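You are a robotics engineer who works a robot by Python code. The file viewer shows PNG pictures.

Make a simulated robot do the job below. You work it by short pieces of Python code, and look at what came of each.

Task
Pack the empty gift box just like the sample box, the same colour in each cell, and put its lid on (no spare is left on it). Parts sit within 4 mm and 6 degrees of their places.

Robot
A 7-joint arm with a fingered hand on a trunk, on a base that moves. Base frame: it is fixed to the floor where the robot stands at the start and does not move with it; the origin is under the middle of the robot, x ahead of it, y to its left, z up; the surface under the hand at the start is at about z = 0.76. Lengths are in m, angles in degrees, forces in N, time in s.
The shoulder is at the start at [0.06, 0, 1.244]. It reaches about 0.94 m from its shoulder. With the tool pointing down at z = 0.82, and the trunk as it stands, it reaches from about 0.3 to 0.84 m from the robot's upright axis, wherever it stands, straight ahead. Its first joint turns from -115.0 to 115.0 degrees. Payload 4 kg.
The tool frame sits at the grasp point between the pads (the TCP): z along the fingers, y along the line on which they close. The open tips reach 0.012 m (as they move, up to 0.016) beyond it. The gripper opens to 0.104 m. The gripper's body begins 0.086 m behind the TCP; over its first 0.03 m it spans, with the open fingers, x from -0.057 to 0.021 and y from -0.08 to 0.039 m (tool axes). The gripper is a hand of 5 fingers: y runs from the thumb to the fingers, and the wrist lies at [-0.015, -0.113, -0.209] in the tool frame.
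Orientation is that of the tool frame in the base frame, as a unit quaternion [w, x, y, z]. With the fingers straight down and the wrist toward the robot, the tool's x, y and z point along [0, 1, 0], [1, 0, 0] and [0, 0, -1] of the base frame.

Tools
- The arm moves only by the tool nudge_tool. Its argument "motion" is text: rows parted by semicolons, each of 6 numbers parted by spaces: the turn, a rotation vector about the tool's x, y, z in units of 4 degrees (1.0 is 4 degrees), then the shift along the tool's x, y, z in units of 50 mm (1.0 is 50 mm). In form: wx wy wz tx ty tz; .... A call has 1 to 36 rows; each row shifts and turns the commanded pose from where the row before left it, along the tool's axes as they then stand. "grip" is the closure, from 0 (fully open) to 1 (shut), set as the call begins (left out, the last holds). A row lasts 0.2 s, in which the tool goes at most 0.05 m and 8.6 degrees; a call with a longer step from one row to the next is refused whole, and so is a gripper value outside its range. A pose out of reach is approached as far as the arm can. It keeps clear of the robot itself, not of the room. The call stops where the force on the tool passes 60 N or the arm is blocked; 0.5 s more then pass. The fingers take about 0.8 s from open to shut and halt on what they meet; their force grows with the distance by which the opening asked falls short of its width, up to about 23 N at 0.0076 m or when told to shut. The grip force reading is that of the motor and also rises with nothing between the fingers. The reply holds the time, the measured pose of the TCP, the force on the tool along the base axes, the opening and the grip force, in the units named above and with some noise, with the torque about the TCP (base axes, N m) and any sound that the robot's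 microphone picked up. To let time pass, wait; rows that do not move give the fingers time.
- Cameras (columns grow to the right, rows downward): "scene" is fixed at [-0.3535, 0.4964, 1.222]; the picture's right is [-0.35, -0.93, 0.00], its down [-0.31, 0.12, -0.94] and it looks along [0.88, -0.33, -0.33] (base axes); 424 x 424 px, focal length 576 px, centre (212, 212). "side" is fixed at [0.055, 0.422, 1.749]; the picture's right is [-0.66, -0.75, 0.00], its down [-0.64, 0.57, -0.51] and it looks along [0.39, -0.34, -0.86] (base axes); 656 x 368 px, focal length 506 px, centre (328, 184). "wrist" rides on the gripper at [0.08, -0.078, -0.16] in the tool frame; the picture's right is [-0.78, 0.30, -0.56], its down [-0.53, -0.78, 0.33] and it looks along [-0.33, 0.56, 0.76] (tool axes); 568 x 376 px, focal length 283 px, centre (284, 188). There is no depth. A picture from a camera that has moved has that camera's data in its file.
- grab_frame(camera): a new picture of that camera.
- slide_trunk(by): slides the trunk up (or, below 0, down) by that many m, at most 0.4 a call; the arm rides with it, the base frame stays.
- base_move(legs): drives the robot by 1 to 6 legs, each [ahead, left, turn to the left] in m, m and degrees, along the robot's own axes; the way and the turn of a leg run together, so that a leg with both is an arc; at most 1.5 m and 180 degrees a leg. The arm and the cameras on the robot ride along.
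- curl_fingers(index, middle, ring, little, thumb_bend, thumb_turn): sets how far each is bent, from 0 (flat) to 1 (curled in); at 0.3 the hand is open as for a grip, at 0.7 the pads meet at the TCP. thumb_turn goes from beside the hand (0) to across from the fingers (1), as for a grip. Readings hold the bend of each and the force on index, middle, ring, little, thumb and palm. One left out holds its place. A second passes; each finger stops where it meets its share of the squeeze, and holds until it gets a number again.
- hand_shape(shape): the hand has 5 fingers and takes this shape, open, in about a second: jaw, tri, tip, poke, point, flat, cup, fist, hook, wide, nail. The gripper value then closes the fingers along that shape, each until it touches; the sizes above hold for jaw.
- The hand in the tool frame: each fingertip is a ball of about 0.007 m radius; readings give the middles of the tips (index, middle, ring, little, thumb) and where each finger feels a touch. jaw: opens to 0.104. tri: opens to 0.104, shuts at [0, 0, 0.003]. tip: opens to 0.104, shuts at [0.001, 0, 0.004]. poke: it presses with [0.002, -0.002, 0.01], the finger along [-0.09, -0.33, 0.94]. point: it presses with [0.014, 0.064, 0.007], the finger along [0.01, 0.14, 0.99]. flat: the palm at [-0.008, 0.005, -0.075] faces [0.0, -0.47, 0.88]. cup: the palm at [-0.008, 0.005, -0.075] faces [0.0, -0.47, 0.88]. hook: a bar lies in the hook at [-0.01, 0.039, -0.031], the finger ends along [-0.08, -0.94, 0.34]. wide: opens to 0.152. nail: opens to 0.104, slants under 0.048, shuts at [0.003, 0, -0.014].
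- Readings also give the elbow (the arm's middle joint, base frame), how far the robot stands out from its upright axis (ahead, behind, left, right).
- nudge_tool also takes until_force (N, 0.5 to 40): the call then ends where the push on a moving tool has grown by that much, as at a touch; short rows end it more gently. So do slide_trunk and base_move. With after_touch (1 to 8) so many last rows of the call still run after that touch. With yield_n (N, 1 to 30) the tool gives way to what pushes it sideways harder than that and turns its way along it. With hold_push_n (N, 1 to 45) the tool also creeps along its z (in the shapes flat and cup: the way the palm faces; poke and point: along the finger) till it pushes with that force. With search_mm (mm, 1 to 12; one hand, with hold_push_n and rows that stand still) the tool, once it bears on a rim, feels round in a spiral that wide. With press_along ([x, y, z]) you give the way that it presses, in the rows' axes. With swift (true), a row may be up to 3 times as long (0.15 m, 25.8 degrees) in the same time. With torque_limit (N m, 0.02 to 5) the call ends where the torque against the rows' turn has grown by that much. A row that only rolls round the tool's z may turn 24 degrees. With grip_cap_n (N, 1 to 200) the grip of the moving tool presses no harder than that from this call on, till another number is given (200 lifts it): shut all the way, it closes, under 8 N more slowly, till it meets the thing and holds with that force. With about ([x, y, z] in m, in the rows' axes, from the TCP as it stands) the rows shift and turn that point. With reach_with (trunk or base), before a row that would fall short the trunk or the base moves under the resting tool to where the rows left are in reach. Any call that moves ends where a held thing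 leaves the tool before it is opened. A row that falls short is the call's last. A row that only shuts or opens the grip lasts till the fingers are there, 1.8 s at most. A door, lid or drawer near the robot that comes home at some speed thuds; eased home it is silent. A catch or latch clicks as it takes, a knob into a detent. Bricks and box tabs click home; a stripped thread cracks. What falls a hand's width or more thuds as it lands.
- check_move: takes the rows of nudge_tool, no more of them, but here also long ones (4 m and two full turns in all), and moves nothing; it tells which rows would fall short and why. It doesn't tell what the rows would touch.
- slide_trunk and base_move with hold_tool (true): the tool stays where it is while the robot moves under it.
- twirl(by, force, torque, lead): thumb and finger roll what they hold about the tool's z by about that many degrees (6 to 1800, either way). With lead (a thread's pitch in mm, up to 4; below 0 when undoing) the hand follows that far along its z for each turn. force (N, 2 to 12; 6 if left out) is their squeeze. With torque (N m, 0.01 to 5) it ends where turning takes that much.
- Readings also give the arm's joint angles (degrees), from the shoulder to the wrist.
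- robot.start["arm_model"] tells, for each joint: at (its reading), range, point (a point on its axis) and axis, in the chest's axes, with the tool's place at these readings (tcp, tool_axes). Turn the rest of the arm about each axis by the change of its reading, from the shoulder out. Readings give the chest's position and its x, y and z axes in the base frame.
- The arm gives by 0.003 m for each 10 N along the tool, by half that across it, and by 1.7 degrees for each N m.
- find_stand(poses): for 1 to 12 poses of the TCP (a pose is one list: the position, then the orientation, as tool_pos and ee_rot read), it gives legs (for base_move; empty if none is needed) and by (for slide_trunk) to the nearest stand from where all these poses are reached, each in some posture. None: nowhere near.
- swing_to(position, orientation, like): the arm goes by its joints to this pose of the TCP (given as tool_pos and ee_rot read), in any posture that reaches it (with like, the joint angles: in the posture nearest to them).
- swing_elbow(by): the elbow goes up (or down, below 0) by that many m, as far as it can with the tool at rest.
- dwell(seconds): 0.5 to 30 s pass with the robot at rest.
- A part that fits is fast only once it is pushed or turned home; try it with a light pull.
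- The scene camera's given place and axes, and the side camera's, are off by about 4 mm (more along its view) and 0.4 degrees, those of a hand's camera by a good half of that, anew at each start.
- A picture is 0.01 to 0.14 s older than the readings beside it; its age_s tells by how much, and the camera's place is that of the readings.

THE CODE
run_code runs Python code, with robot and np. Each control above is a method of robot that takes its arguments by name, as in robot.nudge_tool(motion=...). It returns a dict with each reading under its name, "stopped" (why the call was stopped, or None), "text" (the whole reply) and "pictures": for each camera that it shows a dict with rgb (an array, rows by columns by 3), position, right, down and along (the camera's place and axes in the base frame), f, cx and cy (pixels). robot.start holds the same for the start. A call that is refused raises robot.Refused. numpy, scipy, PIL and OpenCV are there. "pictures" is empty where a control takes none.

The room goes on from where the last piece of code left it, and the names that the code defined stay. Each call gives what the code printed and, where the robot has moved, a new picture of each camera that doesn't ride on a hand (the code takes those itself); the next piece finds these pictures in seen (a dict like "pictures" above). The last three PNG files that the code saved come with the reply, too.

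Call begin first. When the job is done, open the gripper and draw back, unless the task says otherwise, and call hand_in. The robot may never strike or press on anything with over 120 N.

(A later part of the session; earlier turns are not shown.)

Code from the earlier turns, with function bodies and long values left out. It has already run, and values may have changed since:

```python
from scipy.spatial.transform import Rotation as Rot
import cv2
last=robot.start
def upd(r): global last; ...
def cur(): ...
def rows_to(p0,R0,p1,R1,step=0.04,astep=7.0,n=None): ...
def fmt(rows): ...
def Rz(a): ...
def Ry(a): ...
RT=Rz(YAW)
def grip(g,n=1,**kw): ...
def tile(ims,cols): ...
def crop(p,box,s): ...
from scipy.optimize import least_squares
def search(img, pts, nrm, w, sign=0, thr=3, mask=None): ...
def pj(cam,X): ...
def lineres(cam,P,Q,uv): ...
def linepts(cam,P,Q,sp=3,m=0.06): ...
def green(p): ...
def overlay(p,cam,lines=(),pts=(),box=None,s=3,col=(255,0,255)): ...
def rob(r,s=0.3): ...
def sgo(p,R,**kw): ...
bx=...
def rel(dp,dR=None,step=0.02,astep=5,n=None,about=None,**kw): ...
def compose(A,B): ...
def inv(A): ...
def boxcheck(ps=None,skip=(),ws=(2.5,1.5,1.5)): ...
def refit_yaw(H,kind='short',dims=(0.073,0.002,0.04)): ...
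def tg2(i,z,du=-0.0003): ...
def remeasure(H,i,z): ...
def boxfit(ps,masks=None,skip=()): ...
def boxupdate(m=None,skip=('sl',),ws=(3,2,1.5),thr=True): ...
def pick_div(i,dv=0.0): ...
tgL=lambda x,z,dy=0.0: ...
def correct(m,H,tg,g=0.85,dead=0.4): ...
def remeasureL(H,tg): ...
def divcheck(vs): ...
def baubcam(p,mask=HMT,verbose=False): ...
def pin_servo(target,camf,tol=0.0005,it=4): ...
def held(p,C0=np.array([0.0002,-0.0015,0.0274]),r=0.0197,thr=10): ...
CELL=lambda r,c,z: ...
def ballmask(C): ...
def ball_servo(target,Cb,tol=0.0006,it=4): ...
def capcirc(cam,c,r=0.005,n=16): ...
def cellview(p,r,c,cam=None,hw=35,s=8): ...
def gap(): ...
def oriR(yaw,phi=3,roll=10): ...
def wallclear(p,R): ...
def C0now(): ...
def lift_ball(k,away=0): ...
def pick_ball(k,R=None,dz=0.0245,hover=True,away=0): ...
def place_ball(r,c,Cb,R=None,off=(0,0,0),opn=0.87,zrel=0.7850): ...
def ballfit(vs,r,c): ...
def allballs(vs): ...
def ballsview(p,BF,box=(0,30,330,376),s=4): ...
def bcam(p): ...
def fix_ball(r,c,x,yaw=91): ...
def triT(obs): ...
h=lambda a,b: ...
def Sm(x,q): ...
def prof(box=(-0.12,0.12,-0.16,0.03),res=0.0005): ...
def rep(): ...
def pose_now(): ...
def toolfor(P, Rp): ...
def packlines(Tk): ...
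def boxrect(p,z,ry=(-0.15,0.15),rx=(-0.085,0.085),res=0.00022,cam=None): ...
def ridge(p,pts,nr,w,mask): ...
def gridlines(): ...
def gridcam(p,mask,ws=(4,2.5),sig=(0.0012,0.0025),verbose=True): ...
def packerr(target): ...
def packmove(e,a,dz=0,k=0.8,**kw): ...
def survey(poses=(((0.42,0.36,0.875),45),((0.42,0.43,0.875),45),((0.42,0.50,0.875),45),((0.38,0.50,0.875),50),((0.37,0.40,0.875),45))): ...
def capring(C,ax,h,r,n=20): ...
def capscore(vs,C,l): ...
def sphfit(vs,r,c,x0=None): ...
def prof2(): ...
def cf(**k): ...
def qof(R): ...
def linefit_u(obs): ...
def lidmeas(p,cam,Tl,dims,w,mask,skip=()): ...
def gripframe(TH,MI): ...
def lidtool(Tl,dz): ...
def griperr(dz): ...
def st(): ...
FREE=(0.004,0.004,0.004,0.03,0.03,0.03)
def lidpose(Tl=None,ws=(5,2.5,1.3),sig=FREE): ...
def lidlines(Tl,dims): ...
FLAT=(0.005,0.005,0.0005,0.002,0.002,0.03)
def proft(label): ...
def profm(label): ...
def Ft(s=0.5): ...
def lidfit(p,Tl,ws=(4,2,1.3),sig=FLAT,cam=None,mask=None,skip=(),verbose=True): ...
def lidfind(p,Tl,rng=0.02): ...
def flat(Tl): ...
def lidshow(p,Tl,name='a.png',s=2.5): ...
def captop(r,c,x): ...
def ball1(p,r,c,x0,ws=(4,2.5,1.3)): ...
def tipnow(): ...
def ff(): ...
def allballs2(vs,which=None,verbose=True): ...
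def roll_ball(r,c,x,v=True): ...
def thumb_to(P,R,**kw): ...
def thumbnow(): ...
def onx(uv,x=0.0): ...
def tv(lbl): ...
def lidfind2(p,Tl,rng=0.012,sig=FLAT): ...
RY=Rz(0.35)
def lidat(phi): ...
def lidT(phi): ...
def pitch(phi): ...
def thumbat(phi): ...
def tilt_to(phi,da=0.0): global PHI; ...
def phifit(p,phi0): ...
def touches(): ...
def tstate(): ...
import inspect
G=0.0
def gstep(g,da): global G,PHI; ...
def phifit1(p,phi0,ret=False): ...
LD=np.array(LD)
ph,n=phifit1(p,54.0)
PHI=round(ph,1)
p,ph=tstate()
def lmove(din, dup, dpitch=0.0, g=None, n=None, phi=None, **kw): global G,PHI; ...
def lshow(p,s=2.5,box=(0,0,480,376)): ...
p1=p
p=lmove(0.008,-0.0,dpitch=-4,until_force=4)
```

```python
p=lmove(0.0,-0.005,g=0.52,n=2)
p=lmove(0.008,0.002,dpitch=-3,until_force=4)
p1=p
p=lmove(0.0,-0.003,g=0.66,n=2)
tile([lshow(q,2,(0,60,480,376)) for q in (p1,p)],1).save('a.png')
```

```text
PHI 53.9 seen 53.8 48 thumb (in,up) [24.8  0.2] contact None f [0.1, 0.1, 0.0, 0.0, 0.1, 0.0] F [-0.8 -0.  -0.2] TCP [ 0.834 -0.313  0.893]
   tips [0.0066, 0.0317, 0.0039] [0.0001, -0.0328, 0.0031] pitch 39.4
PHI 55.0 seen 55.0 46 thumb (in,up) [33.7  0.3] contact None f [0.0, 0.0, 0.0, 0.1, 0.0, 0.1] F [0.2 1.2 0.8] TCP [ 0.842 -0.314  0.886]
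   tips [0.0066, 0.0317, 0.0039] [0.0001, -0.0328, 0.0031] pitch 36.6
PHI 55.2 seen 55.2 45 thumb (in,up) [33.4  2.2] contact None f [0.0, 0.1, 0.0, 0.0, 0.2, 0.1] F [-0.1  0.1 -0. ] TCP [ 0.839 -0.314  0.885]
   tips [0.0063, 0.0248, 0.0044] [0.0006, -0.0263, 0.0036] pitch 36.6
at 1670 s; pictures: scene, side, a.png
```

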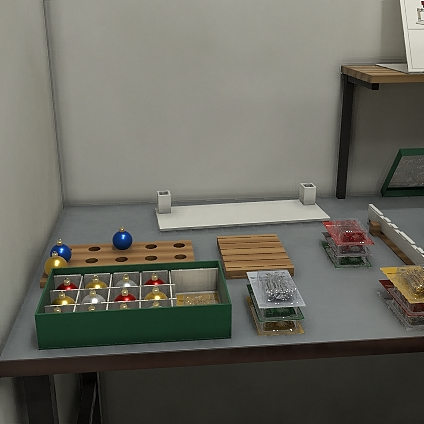

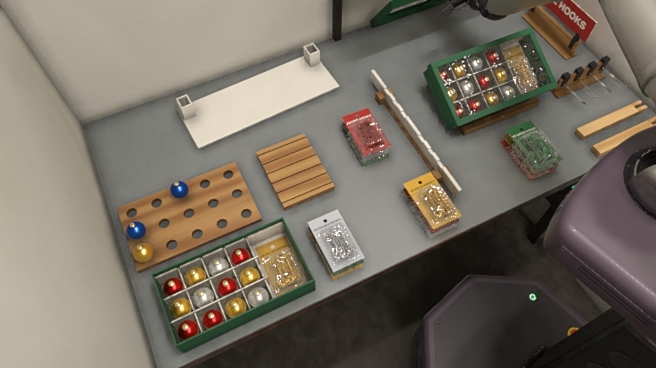

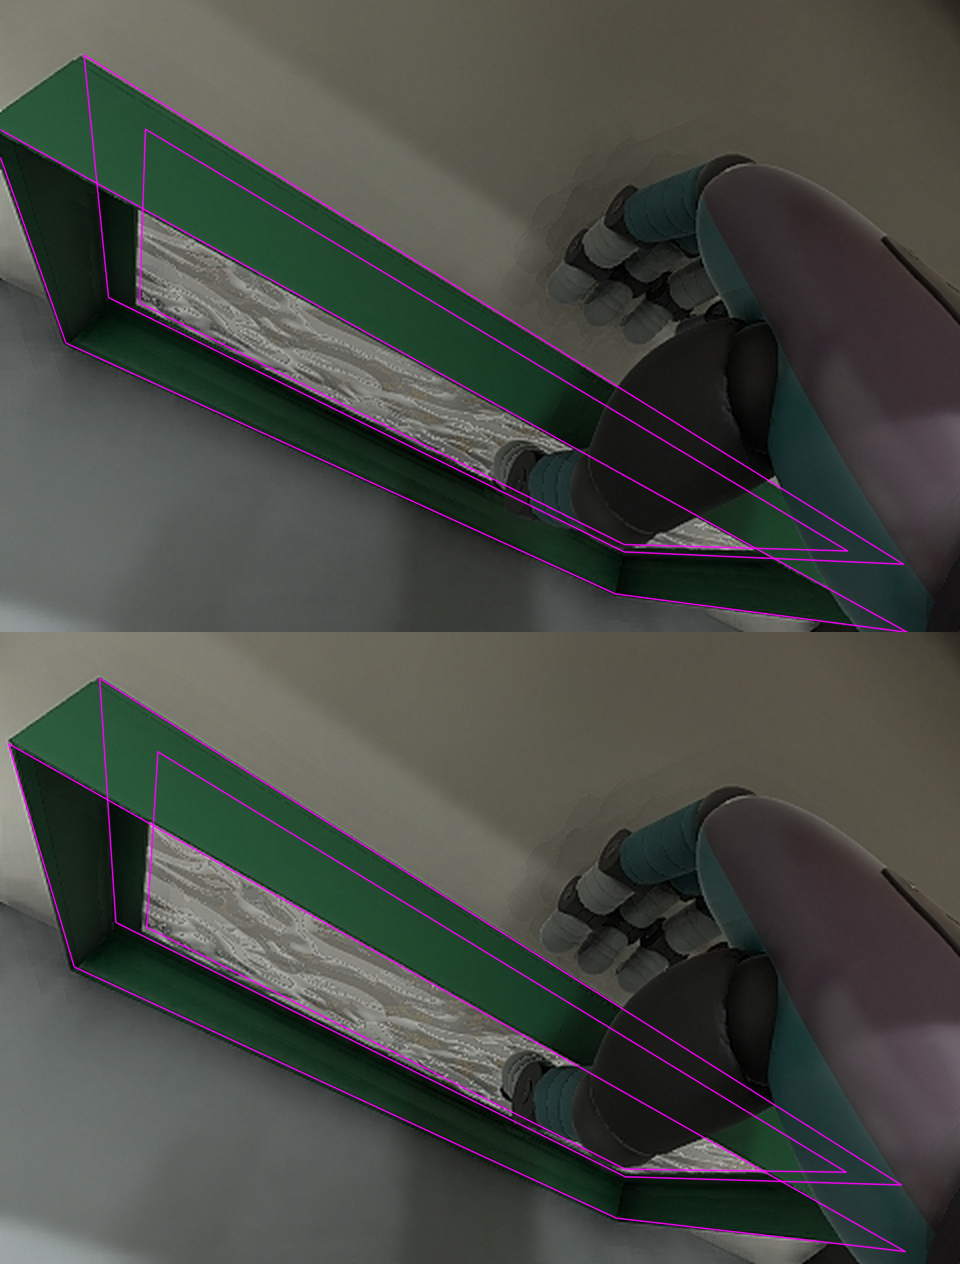

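```python
p=lmove(0.004,0.009,until_force=4)
p=lmove(0.0,0.0,g=0.8,n=2)
p1=p
p=lmove(0.0,0.0,g=0.9,n=2)
tile([lshow(q,2,(0,60,480,376)) for q in (p1,p)],1).save('a.png')
```

```text
PHI 58.1 seen 58.2 44 thumb (in,up) [37.1  5. ] contact None f [0.0, 0.0, 0.0, 0.1, 0.0, 0.0] F [-0.1 -0.5  0.4] TCP [ 0.848 -0.314  0.887]
   tips [0.0063, 0.0248, 0.0044] [0.0006, -0.0263, 0.0036] pitch 36.6
PHI 60.6 seen 60.6 43 thumb (in,up) [36.3  7.3] contact None f [0.0, 0.0, 0.0, 0.0, 0.1, 0.0] F [0.1 0.8 0.7] TCP [ 0.848 -0.314  0.887]
   tips [0.0058, 0.0169, 0.0045] [-0.0001, -0.0193, 0.0035] pitch 36.6
PHI 61.9 seen 61.9 42 thumb (in,up) [35.1 11.1] contact None f [0.0, 0.1, 0.1, 0.0, 0.0, 0.0] F [0.  0.  1.3] TCP [ 0.848 -0.314  0.887]
   tips [0.006, 0.0116, 0.0047] [-0.0001, -0.0125, 0.0033] pitch 36.6
at 1676 s; pictures: scene, side, a.png
```

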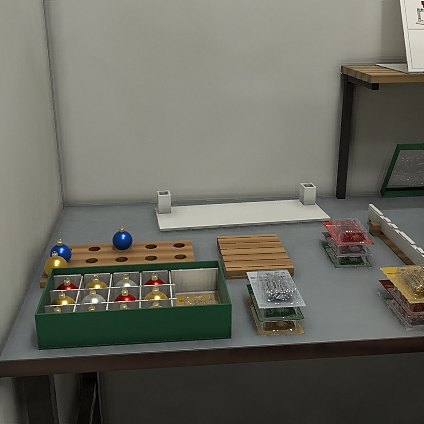

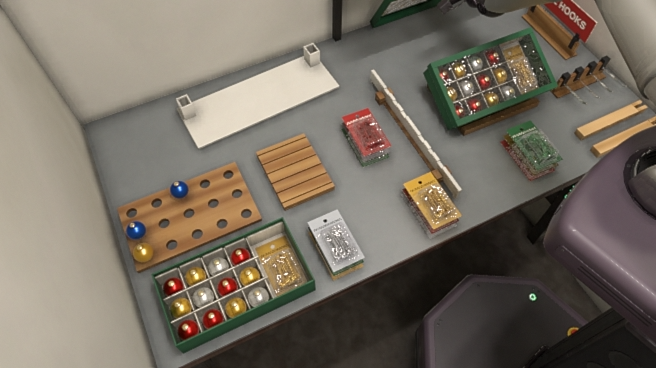

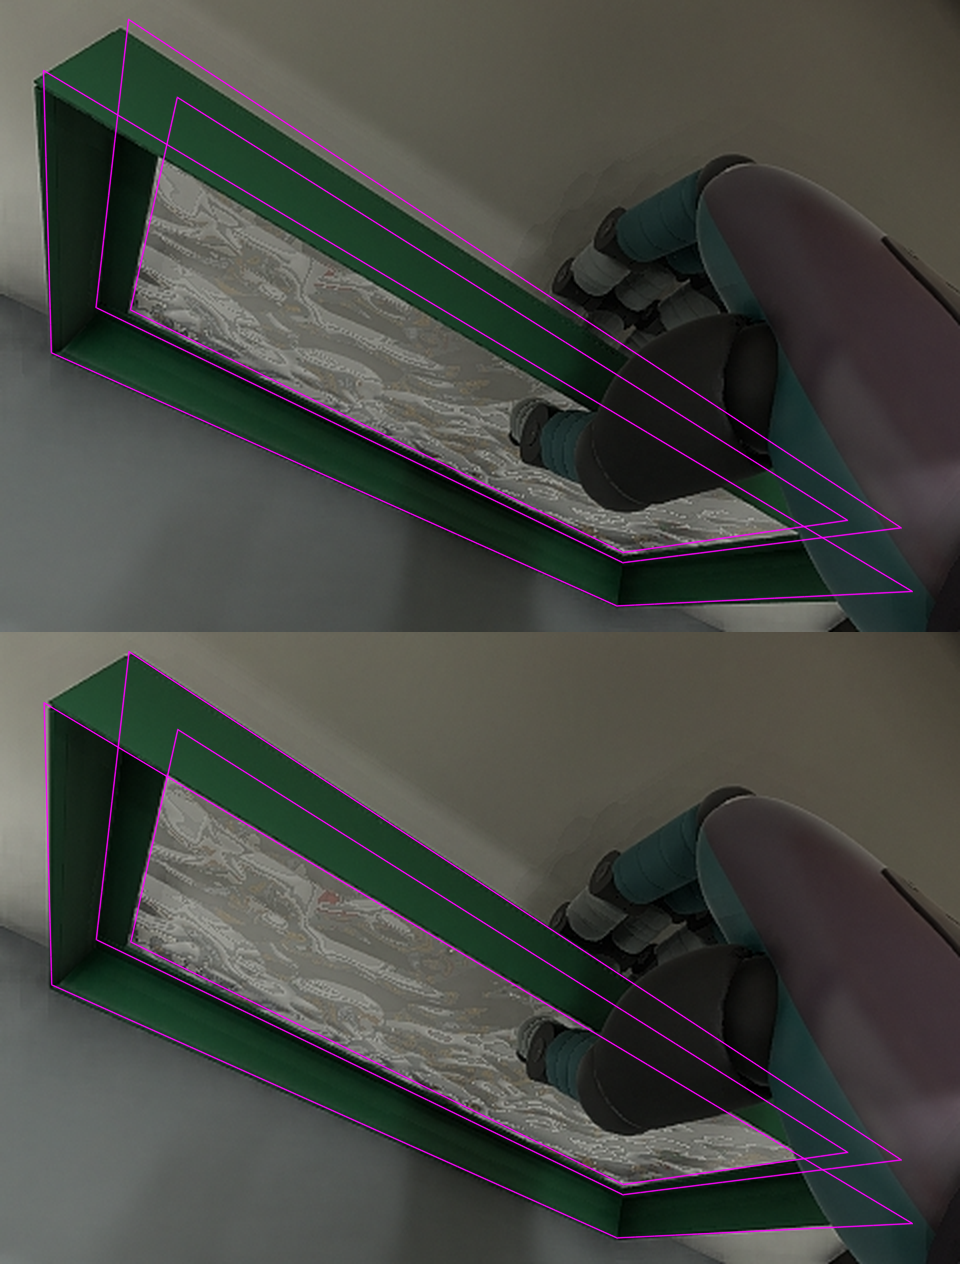

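```python
grip(1.0,3,grip_cap_n=10); G=1
p,Tp,t=thumbnow(); PHI=round(phifit1(p,PHI+1)[0],1)
p,ph=tstate(); print(last['text'])
lshow(p).save('a.png')
```

```text
PHI 65.0 seen 65.0 40 thumb (in,up) [33.6 10.8] contact [32.6 14.8] f [5.5, 2.4, 1.5, 1.9, 11.2, 0.1] F [-1.2  1.4  0.5] TCP [ 0.848 -0.314  0.887]
time: 1678.9
tool_pos: [0.7319, -0.5305, 0.8862]
ee_rot: [0.25, 0.753, 0.579, 0.19]
wrist_force: [-0.5, 1.5, 0.3]
mean force: [-0.37, 0.15, 0.32]
torque: [-0.05, 0.0, 0.07]
gripper_width: 0.0
gripper_force: 10.4
shape: jaw
bend: [0.7, 0.71, 0.7, 0.71, 0.7, 1.0]
finger forces: [5.5, 2.4, 1.5, 1.9, 11.2, 0.1]
fingertips: [[0.0065, 0.0056, 0.0041], [-0.011, 0.0061, 0.003], [-0.0278, 0.0069, -0.0008], [-0.0413, 0.0068, -0.0114], [0.0006, -0.0065, 0.0034]]
touch: [[0.006, 0.0006, 0.003], [-0.0106, -0.0002, 0.0016], [-0.0267, 0.0001, -0.0012], [-0.0424, 0.0022, -0.0125], [-0.0003, -0.0024, 0.0032]]
joint angles: [32.2, 89.7, 4.8, 46.6, -29.6, -31.6, 15.9]
elbow: [0.3037, -0.3763, 1.2413]
trunk travel left (down, up): [-0.819, 0.171]
robot x, y, heading: [-0.0568, -0.1941, -0.0]
stands out: [0.809, 0.276, 0.276, 0.396]
chest position: [-0.0516, -0.1935, 1.2389]
chest axes: [[1.0, 0.0001, -0.0021], [-0.0001, 1.0, 0.0005], [0.0021, -0.0005, 1.0]]
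at 1679 s; pictures: scene, side, a.png
```

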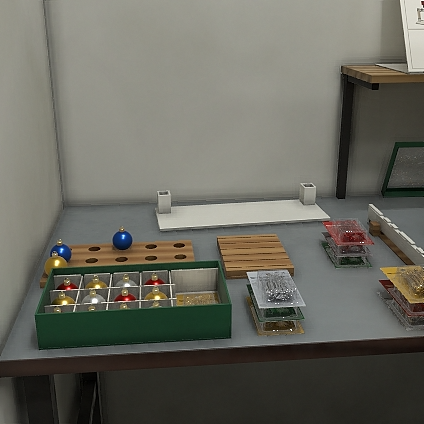

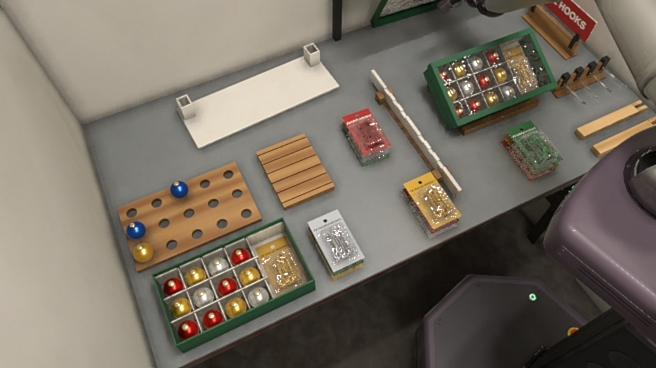

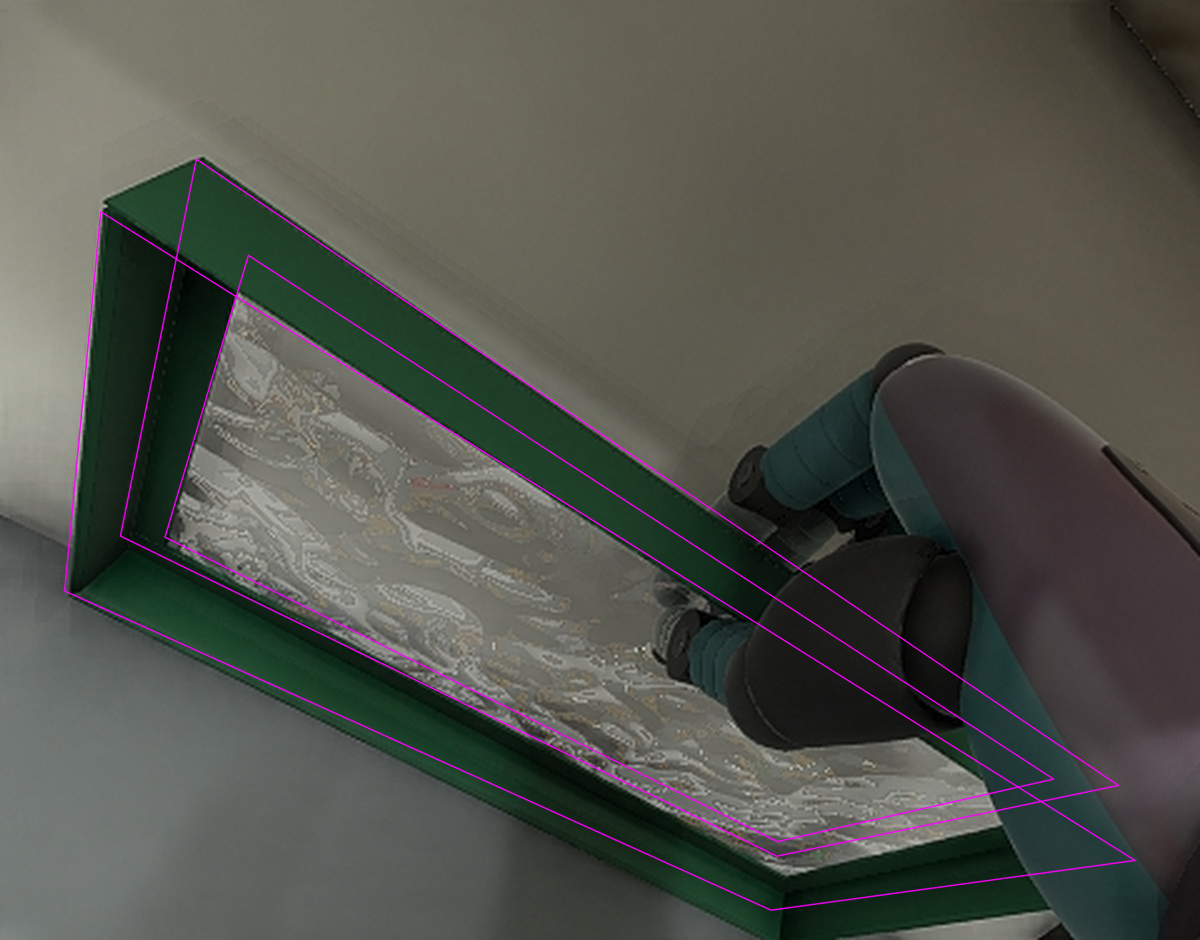

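```python
p0_=p
r=rel((-0.012,0,0.010),step=0.004)
r=rel((-0.012,0,0.004),step=0.004)
p,Tp=pose_now(); print(last['text'])
tile([crop(q,(0,0,480,376),2) for q in (p0_,p)],1).save('a.png')
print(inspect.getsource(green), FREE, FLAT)
```

```text
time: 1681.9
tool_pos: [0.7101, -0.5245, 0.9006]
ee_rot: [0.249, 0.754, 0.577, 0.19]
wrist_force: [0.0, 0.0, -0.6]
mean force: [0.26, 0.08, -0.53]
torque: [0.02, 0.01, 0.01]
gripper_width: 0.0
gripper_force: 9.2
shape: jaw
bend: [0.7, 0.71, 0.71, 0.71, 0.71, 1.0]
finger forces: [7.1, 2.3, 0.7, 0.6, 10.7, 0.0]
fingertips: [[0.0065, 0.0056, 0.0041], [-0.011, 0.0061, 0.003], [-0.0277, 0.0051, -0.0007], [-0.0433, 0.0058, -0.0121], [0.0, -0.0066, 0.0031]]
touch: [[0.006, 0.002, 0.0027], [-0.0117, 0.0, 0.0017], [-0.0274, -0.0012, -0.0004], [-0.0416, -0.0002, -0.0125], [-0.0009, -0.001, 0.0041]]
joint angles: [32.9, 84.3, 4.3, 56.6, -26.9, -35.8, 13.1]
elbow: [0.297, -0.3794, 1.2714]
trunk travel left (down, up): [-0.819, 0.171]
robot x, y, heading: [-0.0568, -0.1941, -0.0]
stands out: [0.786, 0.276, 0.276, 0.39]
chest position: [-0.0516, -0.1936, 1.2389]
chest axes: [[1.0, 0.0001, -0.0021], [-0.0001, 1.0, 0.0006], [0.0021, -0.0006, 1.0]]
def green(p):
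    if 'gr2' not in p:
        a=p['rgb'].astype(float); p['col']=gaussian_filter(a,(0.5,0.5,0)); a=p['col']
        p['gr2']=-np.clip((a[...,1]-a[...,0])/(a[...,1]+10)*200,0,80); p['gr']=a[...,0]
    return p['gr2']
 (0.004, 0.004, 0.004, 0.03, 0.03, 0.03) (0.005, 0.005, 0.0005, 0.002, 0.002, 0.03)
at 1682 s; pictures: scene, side, a.png
```

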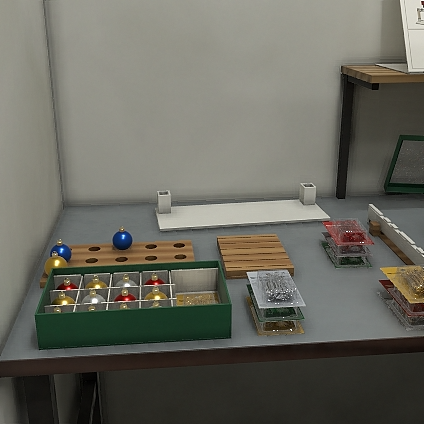

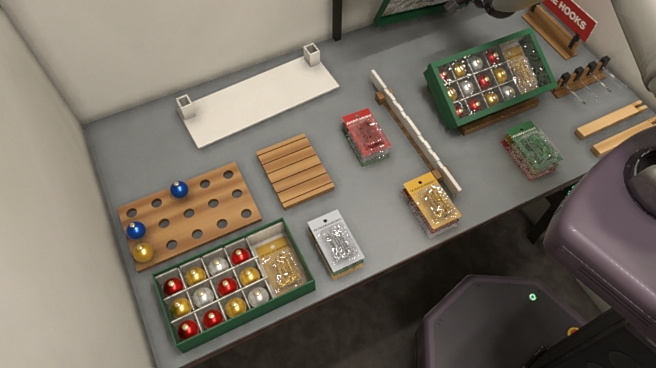

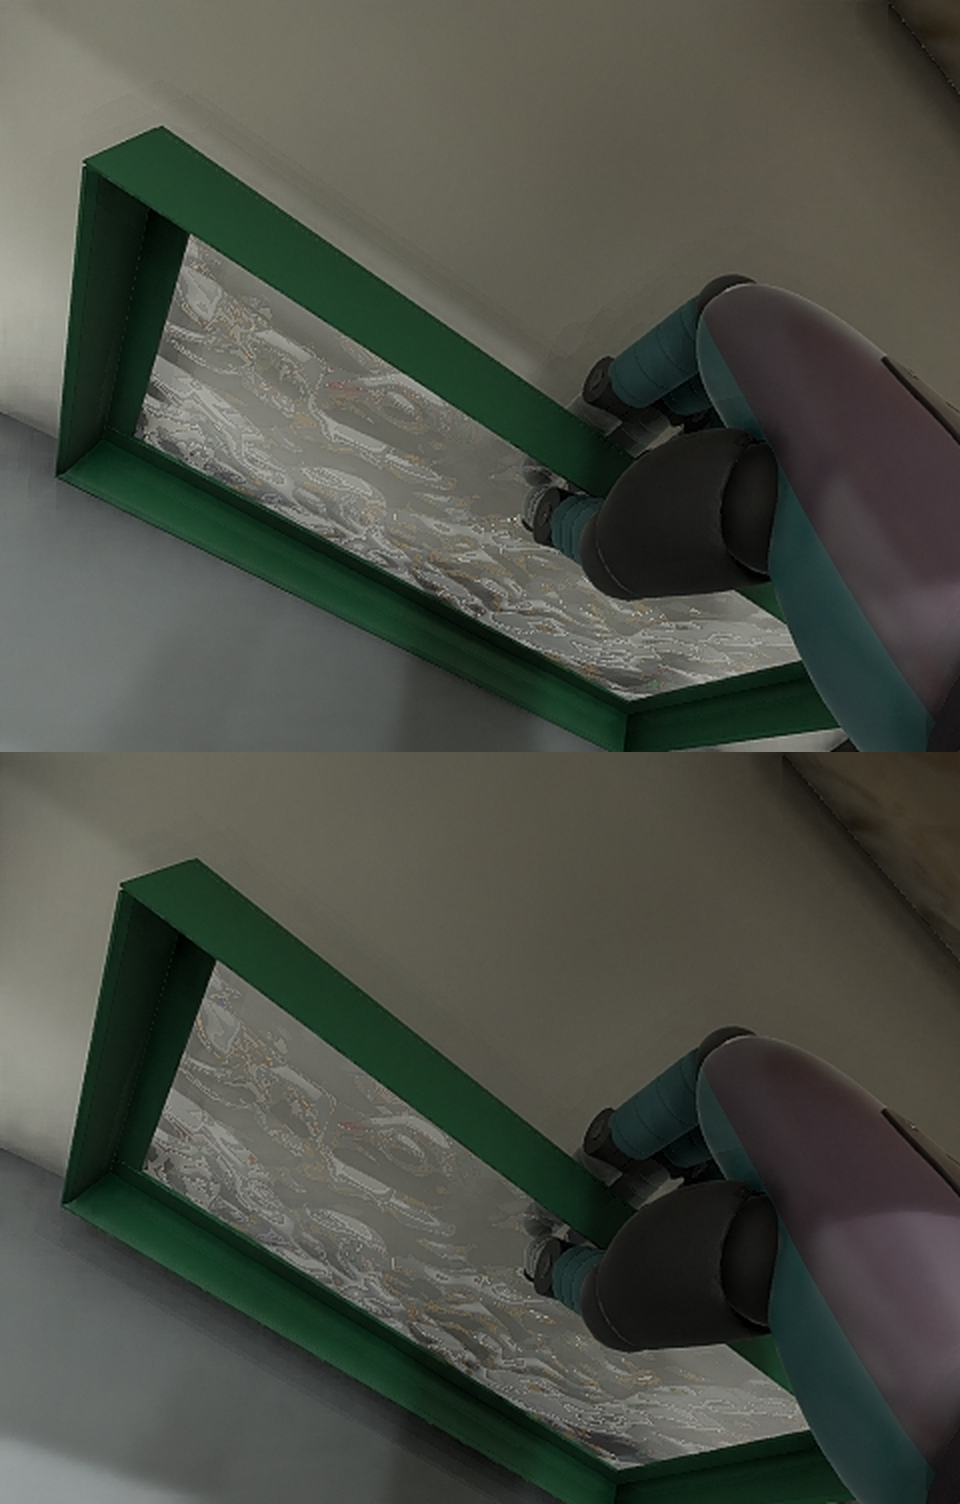

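```python
def lidedgesI(Tl,D):
    hx,hy,H,fw,fv=D[:5]; W=lambda x,y,z:Tl[0]+Tl[1]@np.array([x,y,z]); R=Tl[1]; tp=0.002
    # (P,Q,direction from green to non-green)
    return {'nt':(W(-hx,-hy,0),W(-hx,hy,0),R@[0,0,1]),
            'nb':(W(-hx,-hy+0.03,-H),W(-hx,hy-0.04,-H),R@[0,0,-1]),
            'lb':(W(-hx,hy,-H),W(hx,hy,-H),R@[0,1,0]),
            'rb':(W(-hx,-hy,-H),W(hx,-hy,-H),R@[0,0,-1]),
            'fb':(W(hx,-hy,-H),W(hx,hy,-H),R@[1,0,0]),
            'nl':(W(-hx,hy,0),W(-hx,hy,-H),R@[0,1,0]),
            'wf':(W(hx-fw,-hy+fv,0),W(hx-fw,hy-fv,0),R@[-1,0,0]),
            'wl':(W(-hx+fw+0.02,hy-fv,0),W(hx-fw,hy-fv,0),R@[0,-1,0]),
            'wr':(W(-hx+fw+0.02,-hy+fv,0),W(hx-fw,-hy+fv,0),R@[0,1,0])}
HMG=np.zeros((376,568),np.uint8); cv2.fillPoly(HMG,[np.array([[568,120],[380,130],[345,135],[285,180],[255,225],[255,270],[295,303],[383,300],[392,335],[420,376],[568,376]])],1); HMG=HMG>0
def gnimg(p):
    green(p); a=p['col']
    if 'gn' not in p: p['gn']=-(a[...,1]-a[...,0])/(a[...,1]+8)*200; p['lg']=np.log(a[...,1]+5)*100
    if 'gl' not in p: p['gl']=-np.clip(a[...,1]-1.35*a[...,0],-60,60)
    return p['gn']
def lidfitI(p,Tl,ws=(6,3,1.5),cam=None,mask=None,skip=(),sig=(0.02,0.02,0.02,0.2,0.2,0.2),verbose=True,edges=lidedgesI):
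    cam=cam or p['cam']; x=np.zeros(6); mask=HMG if mask is None else mask; im=gnimg(p)
    pose=lambda x:(Tl[0]+Tl[1]@x[:3],Tl[1]@Rot.from_rotvec(x[3:]).as_matrix())
    for w in ws:
        M=[]
        for k,(P,Q,d) in edges(pose(x),LD).items():
            if k in skip: continue
            pts,nr=linepts(cam,P,Q,3)
            if len(pts)==0: continue
            m=(P+Q)/2; sg=np.sign((pj(cam,m+d*1e-3)-pj(cam,m))@nr[len(nr)//2])
            o,ok=search(im,pts,nr,w,sg,12,mask if mask is not False else None)
            if ok.sum()>3: M.append((k,o[ok]))
        def f(x):
            L=edges(pose(x),LD); return np.concatenate([rob(lineres(cam,L[j][0],L[j][1],uv))/1.5 for j,uv in M]+[x/np.array(sig)])
        s=least_squares(f,x,x_scale='jac'); x=s.x
    p['lm']=M; L=edges(pose(x),LD)
    if verbose: print('  fitI',(x[:3]*1000).round(1),np.degrees(x[3:]).round(2),{j:(len(uv),round(float(np.median(lineres(cam,L[j][0],L[j][1],uv))),2)) for j,uv in M})
    return pose(x)
def pnp(p,Tl,pairs,cam=None):
    cam=cam or p['cam']; pose=lambda x:(Tl[0]+Tl[1]@x[:3],Tl[1]@Rot.from_rotvec(x[3:]).as_matrix())
    X=np.array([a for a,b in pairs]); U=np.array([b for a,b in pairs],float)
    s=least_squares(lambda x:(pj(cam,pose(x)[0]+X@pose(x)[1].T)-U).ravel(),np.zeros(6)); print('pnp',s.fun.round(1)); return pose(s.x)
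hx,hy,H,fw,fv=LD
pairs=[((-hx,hy,0),(197/2,(858-752)/2)),((-hx,hy,-H),(121/2,(885-752)/2)),((hx,hy,-H),(63/2,(1204-752)/2)),((hx-fw,hy-fv,0),(145/2,(1170-752)/2)),((hx-fw,-hy+fv,0),(620/2,(1469-752)/2))]
Tl=pnp(p,lidT(65),pairs)
Tl=lidfitI(p,Tl)
def lidrep(Tl):
    R=Tl[1]; e=Rot.from_matrix(R).as_euler('ZYX',degrees=True); cs=np.array([Tl[0]+R@[a*hx,b*hy,c] for a in(-1,1) for b in(-1,1) for c in(0,-LD[2])])
    print('  lid c',Tl[0].round(4),'long axis',R[:,1].round(3),'phi %.1f'%np.degrees(np.arctan2(-R[2,0],R[2,2])),'bbox',cs.min(0).round(3),cs.max(0).round(3))
lidrep(Tl); LIH=compose(inv(Tp),Tl); print(LIH)
overlay(p,p['cam'],[v[:2] for v in lidedgesI(Tl,LD).values()],box=(0,0,480,376),s=2.5).save('a.png')
```

```text
pnp [ 0.3 -0.  -0.3 -0.1  0.   0.7  0.3 -0.3 -0.4 -0.1]
  fitI [ 0.5  0.1 -0.3] [ 0.09  0.5  -0.19] {'nt': (57, 0.0), 'nb': (45, -0.1), 'lb': (53, -0.09), 'fb': (97, 0.08), 'nl': (13, 0.63), 'wf': (90, -0.26), 'wr': (31, -0.02)}
  lid c [ 0.845  -0.3172  0.8559] long axis [0.095 0.994 0.045] phi 67.3 bbox [ 0.78  -0.46   0.767] [ 0.89  -0.172  0.936]
(array([-0.0034, -0.0109,  0.0485]), array([[ 0.002 ,  0.9935, -0.1135],
       [-0.2379,  0.1107,  0.965 ],
       [ 0.9713,  0.0251,  0.2365]]))
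at 1682 s; pictures: a.png
```

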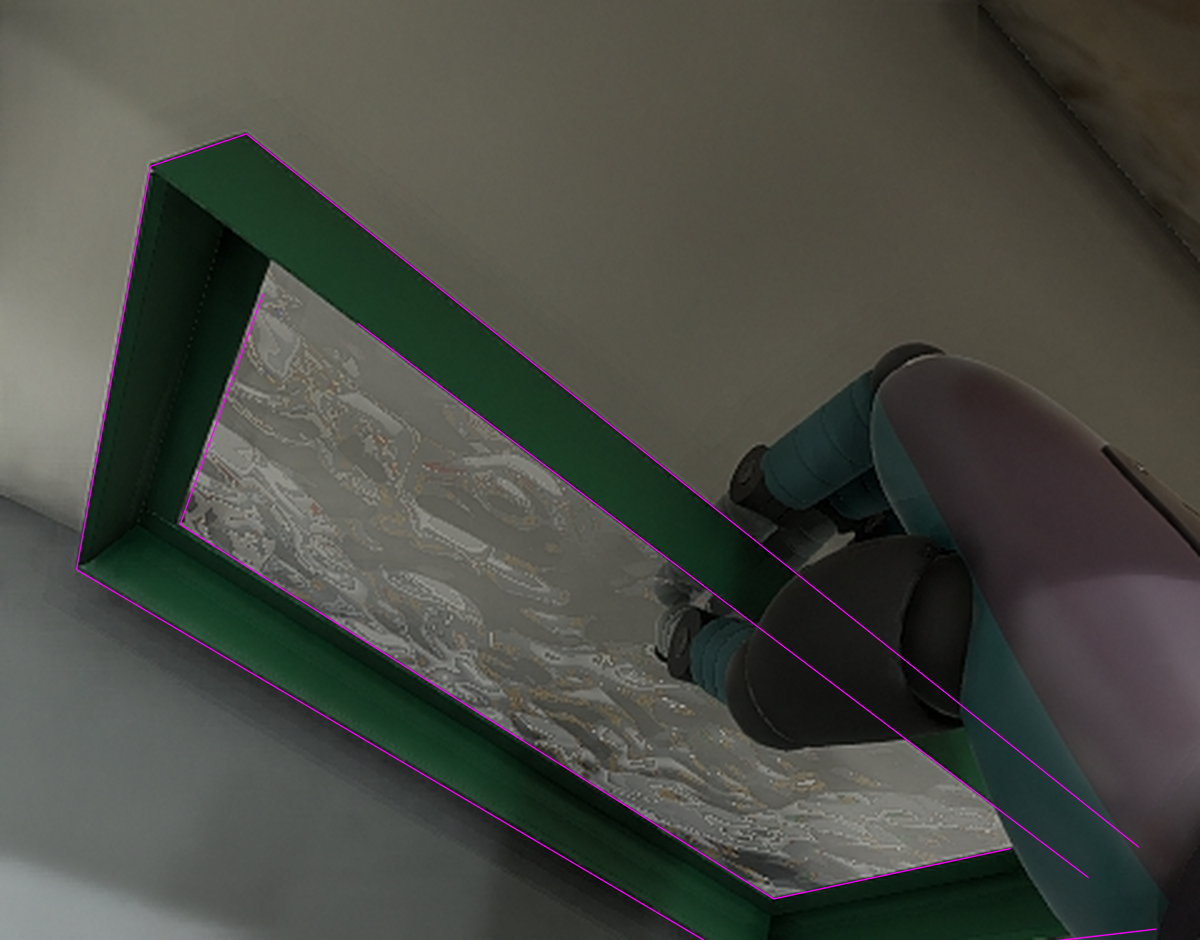

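```python
print(np.array(bx).round(4))
for j in robot.start['arm_model']['joints'] if 'joints' in robot.start['arm_model'] else robot.start['arm_model']: print(j)
def quat(R): q=Rot.from_matrix(R).as_quat(); return [q[3],q[0],q[1],q[2]]
def lidpose(phi,off,dz=0.0,dv=0.0,dyaw=0.0):
    # lid with its far lower edge at rim height, 'off' inside its seated place
    Rb=Rz(0.8+dyaw); f=np.radians(phi); R=Rb@Ry(phi)
    B=np.array([bx[0],bx[1],bx[5]+dz])+Rb@np.array([LD[0]-off,dv,0])
    return (B-R@np.array([LD[0],0,-LD[2]]),R)
def toolfor(Tl): return compose(Tl,inv(LIH))
for phi in (60,45,30,15,0,-9):
    Tt=toolfor(lidpose(phi,0.04)); w=Tt[0]+Tt[1]@[-0.015,-0.113,-0.209]
    ps=[list(RT@Tt[0])+quat(RT@Tt[1])]
    r=robot.find_stand(poses=ps)
    print(phi,Tt[0].round(3),'wrist',w.round(3),r['text'][:300])
```

```text
[0.3392 0.4333 0.83   0.0771 0.14   0.8175 0.0031 0.7633 0.805  0.0711 0.09   0.0026]
at
range
point
axis
slides
tcp
tool_axes
60 [0.332 0.437 0.941] wrist [0.109 0.401 1.015] legs: [[0.0, 0.075, 0.0]]
by: 0.0
45 [0.302 0.436 0.924] wrist [0.067 0.4   0.938] legs: [[0.0, 0.075, 0.0]]
by: -0.1
30 [0.277 0.436 0.901] wrist [0.047 0.4   0.853] legs: [[0.0, 0.075, 0.0]]
by: -0.2
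15 [0.259 0.436 0.871] wrist [0.049 0.4   0.765] legs: [[0.0, 0.075, 0.0]]
by: -0.3
0 [0.249 0.435 0.838] wrist [0.074 0.4   0.681] legs: [[0.075, 0.15, 0.0]]
by: -0.2
-9 [0.248 0.435 0.818] wrist [0.099 0.401 0.635] legs: [[0.0, 0.075, 0.0]]
by: -0.4
at 1682 s; pictures: scene, side
```

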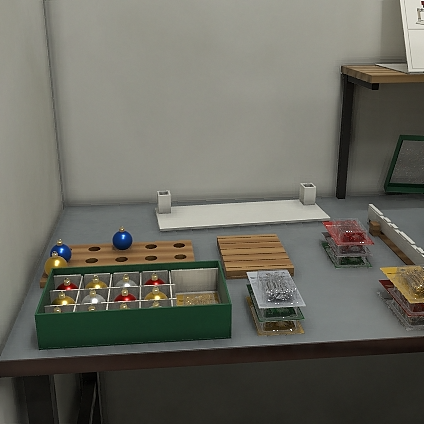

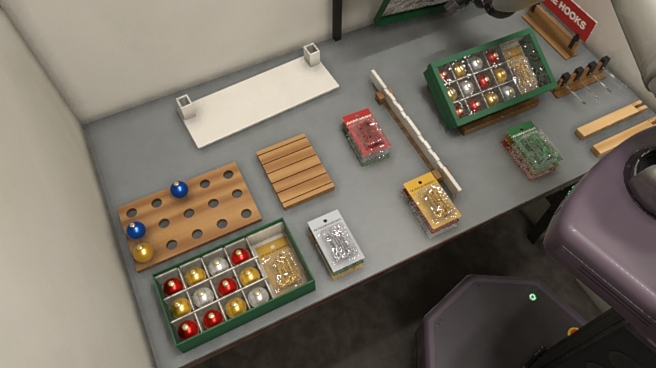

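```python
def track(verbose=True,ws=(8,3,1.5)):
    global LIH
    p,Tp=pose_now(); Tl=lidfitI(p,compose(Tp,LIH),ws=ws,verbose=verbose); LIH=compose(inv(Tp),Tl)
    if verbose: lidrep(Tl); print('  in hand',(LIH[0]*1000).round(1),Rot.from_matrix(np.array([[0,0,1],[1,0,0],[0,1,0]])@LIH[1]).as_rotvec(degrees=True).round(1),'f',last['finger forces'],'TCP',Tp[0].round(3))
    return p,Tp,Tl
def Rhand(phi,yaw=0): return RT@Rz(yaw)@Ry(phi)@LIH[1].T
def ishow(p,Tl,s=2): return overlay(p,p['cam'],[v[:2] for v in lidedgesI(Tl,LD).values()],box=(0,0,480,376),s=s)
R=Rhand(64)
sgo((0.80,-0.314,0.912),R,step=0.01,astep=2,until_force=3)
p,Tp,Tl=track()
sgo((0.72,-0.314,0.922),R,step=0.01,astep=2,until_force=3)
p,Tp,Tl=track(); ishow(p,Tl).save('a.png'); print(last['joint angles'],last['elbow'])
```

```text
fitI [ 0.2 -1.3 -0.7] [ 0.22  0.48 -0.87] {'nt': (57, 0.03), 'nb': (45, -0.14), 'lb': (54, -0.08), 'fb': (95, 0.18), 'nl': (13, 0.78), 'wf': (93, -0.37), 'wr': (31, -0.04)}
  lid c [ 0.822  -0.3173  0.8684] long axis [ 0.012  1.    -0.015] phi 64.5 bbox [ 0.766 -0.462  0.784] [ 0.858 -0.172  0.943]
  in hand [ -4.7 -11.7  48.5] [ 6.6 14.3 -1.5] f [6.8, 2.1, 0.6, 0.8, 10.5, 0.0] TCP [ 0.8   -0.312  0.913]
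  fitI [-0.5  0.8 -0.2] [-0.43 -0.05  0.29] {'nt': (57, 0.2), 'nb': (45, -0.6), 'lb': (51, -0.45), 'fb': (77, 0.08), 'nl': (13, 0.5), 'wf': (44, -0.95), 'wl': (17, 1.45), 'wr': (31, 0.38)}
  lid c [ 0.7431 -0.3182  0.8777] long axis [ 0.003  1.    -0.013] phi 64.5 bbox [ 0.688 -0.463  0.794] [ 0.778 -0.174  0.952]
  in hand [ -3.9 -11.7  48. ] [ 6.2 14.2 -1.2] f [7.5, 2.1, 0.3, 0.5, 10.7, 0.0] TCP [ 0.721 -0.314  0.922]
[37.4, 74.1, 1.9, 83.1, -30.7, -55.7, 6.9] [0.2734, -0.396, 1.334]
at 1688 s; pictures: scene, side, a.png
```

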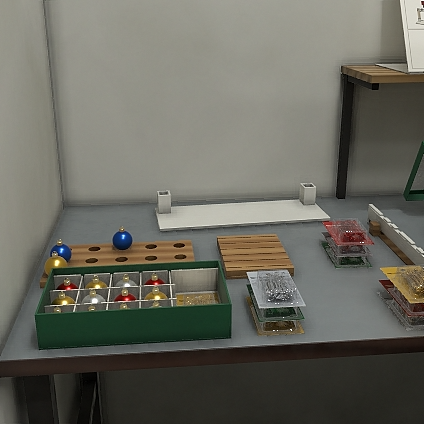

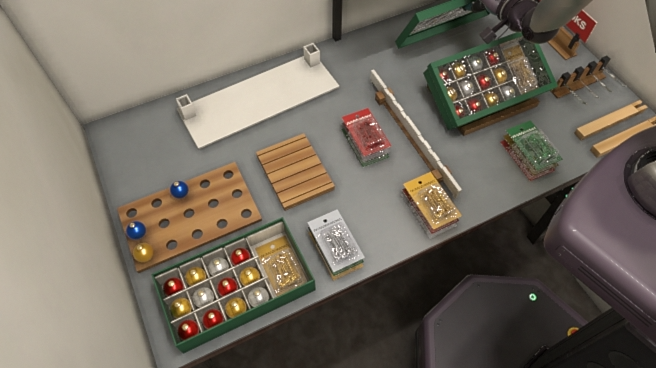

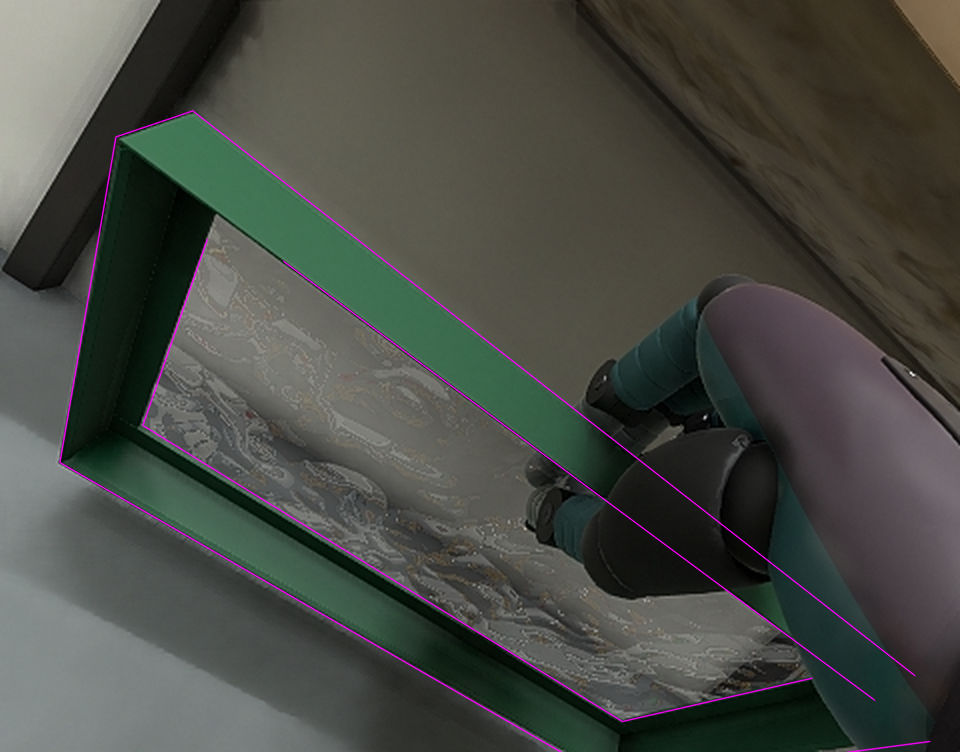

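```python
for wp in [(0.665,-0.314,0.975),(0.62,-0.314,1.035),(0.58,-0.314,1.06)]:
    r=sgo(wp,R,step=0.01,astep=2,until_force=3)
    p,Tp,Tl=track()
    if r['stopped']: break
ishow(p,Tl).save('a.png'); print(last['joint angles'],last['elbow'])
```

```text
fitI [ 0.2 -0.3 -0.3] [ 2.89 -0.28  0.74] {'nt': (56, 0.29), 'nb': (50, -0.67), 'lb': (52, -0.09), 'fb': (74, 0.11), 'nl': (7, 1.24), 'wf': (45, -1.09), 'wl': (5, 1.77), 'wr': (32, 0.13)}
  lid c [ 0.6849 -0.3203  0.9298] long axis [0.043 0.999 0.021] phi 64.3 bbox [ 0.624 -0.464  0.845] [ 0.726 -0.176  1.005]
  in hand [ -4.1 -12.   48.2] [ 9.2 13.9 -0.8] f [7.5, 1.5, 1.5, 0.5, 11.1, 0.0] TCP [ 0.663 -0.316  0.974]
  fitI [-0.1  0.9 -0.8] [-0.54  0.63  0.6 ] {'nt': (56, 0.32), 'nb': (50, -0.78), 'lb': (55, -0.1), 'fb': (72, 0.01), 'nl': (13, 0.14), 'wf': (47, -0.95), 'wr': (33, 0.46)}
  lid c [ 0.6418 -0.3176  0.9894] long axis [0.023 0.999 0.033] phi 64.8 bbox [ 0.584 -0.463  0.902] [ 0.679 -0.172  1.067]
  in hand [ -3.1 -12.6  47.9] [ 8.7 14.5 -0.1] f [7.9, 1.6, 1.3, 0.5, 11.4, 0.1] TCP [ 0.621 -0.315  1.034]
  fitI [0.6 1.1 0.7] [-0.24 -0.09  0.24] {'nt': (56, 0.32), 'nb': (42, -1.05), 'lb': (55, -0.02), 'fb': (67, 0.2), 'nl': (13, -0.05), 'wf': (52, -0.8), 'wr': (31, 0.17)}
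  lid c [ 0.6011 -0.3157  1.0154] long axis [0.023 0.999 0.028] phi 64.9 bbox [ 0.544 -0.46   0.929] [ 0.639 -0.17   1.092]
  in hand [ -2.2 -11.9  48.6] [ 8.5 14.3  0.2] f [8.0, 1.6, 1.1, 0.7, 11.5, 0.0] TCP [ 0.579 -0.313  1.06 ]
[42.9, 44.8, -1.2, 119.1, -36.5, -63.7, 7.3] [0.187, -0.3591, 1.4872]
at 1699 s; pictures: scene, side, a.png
```

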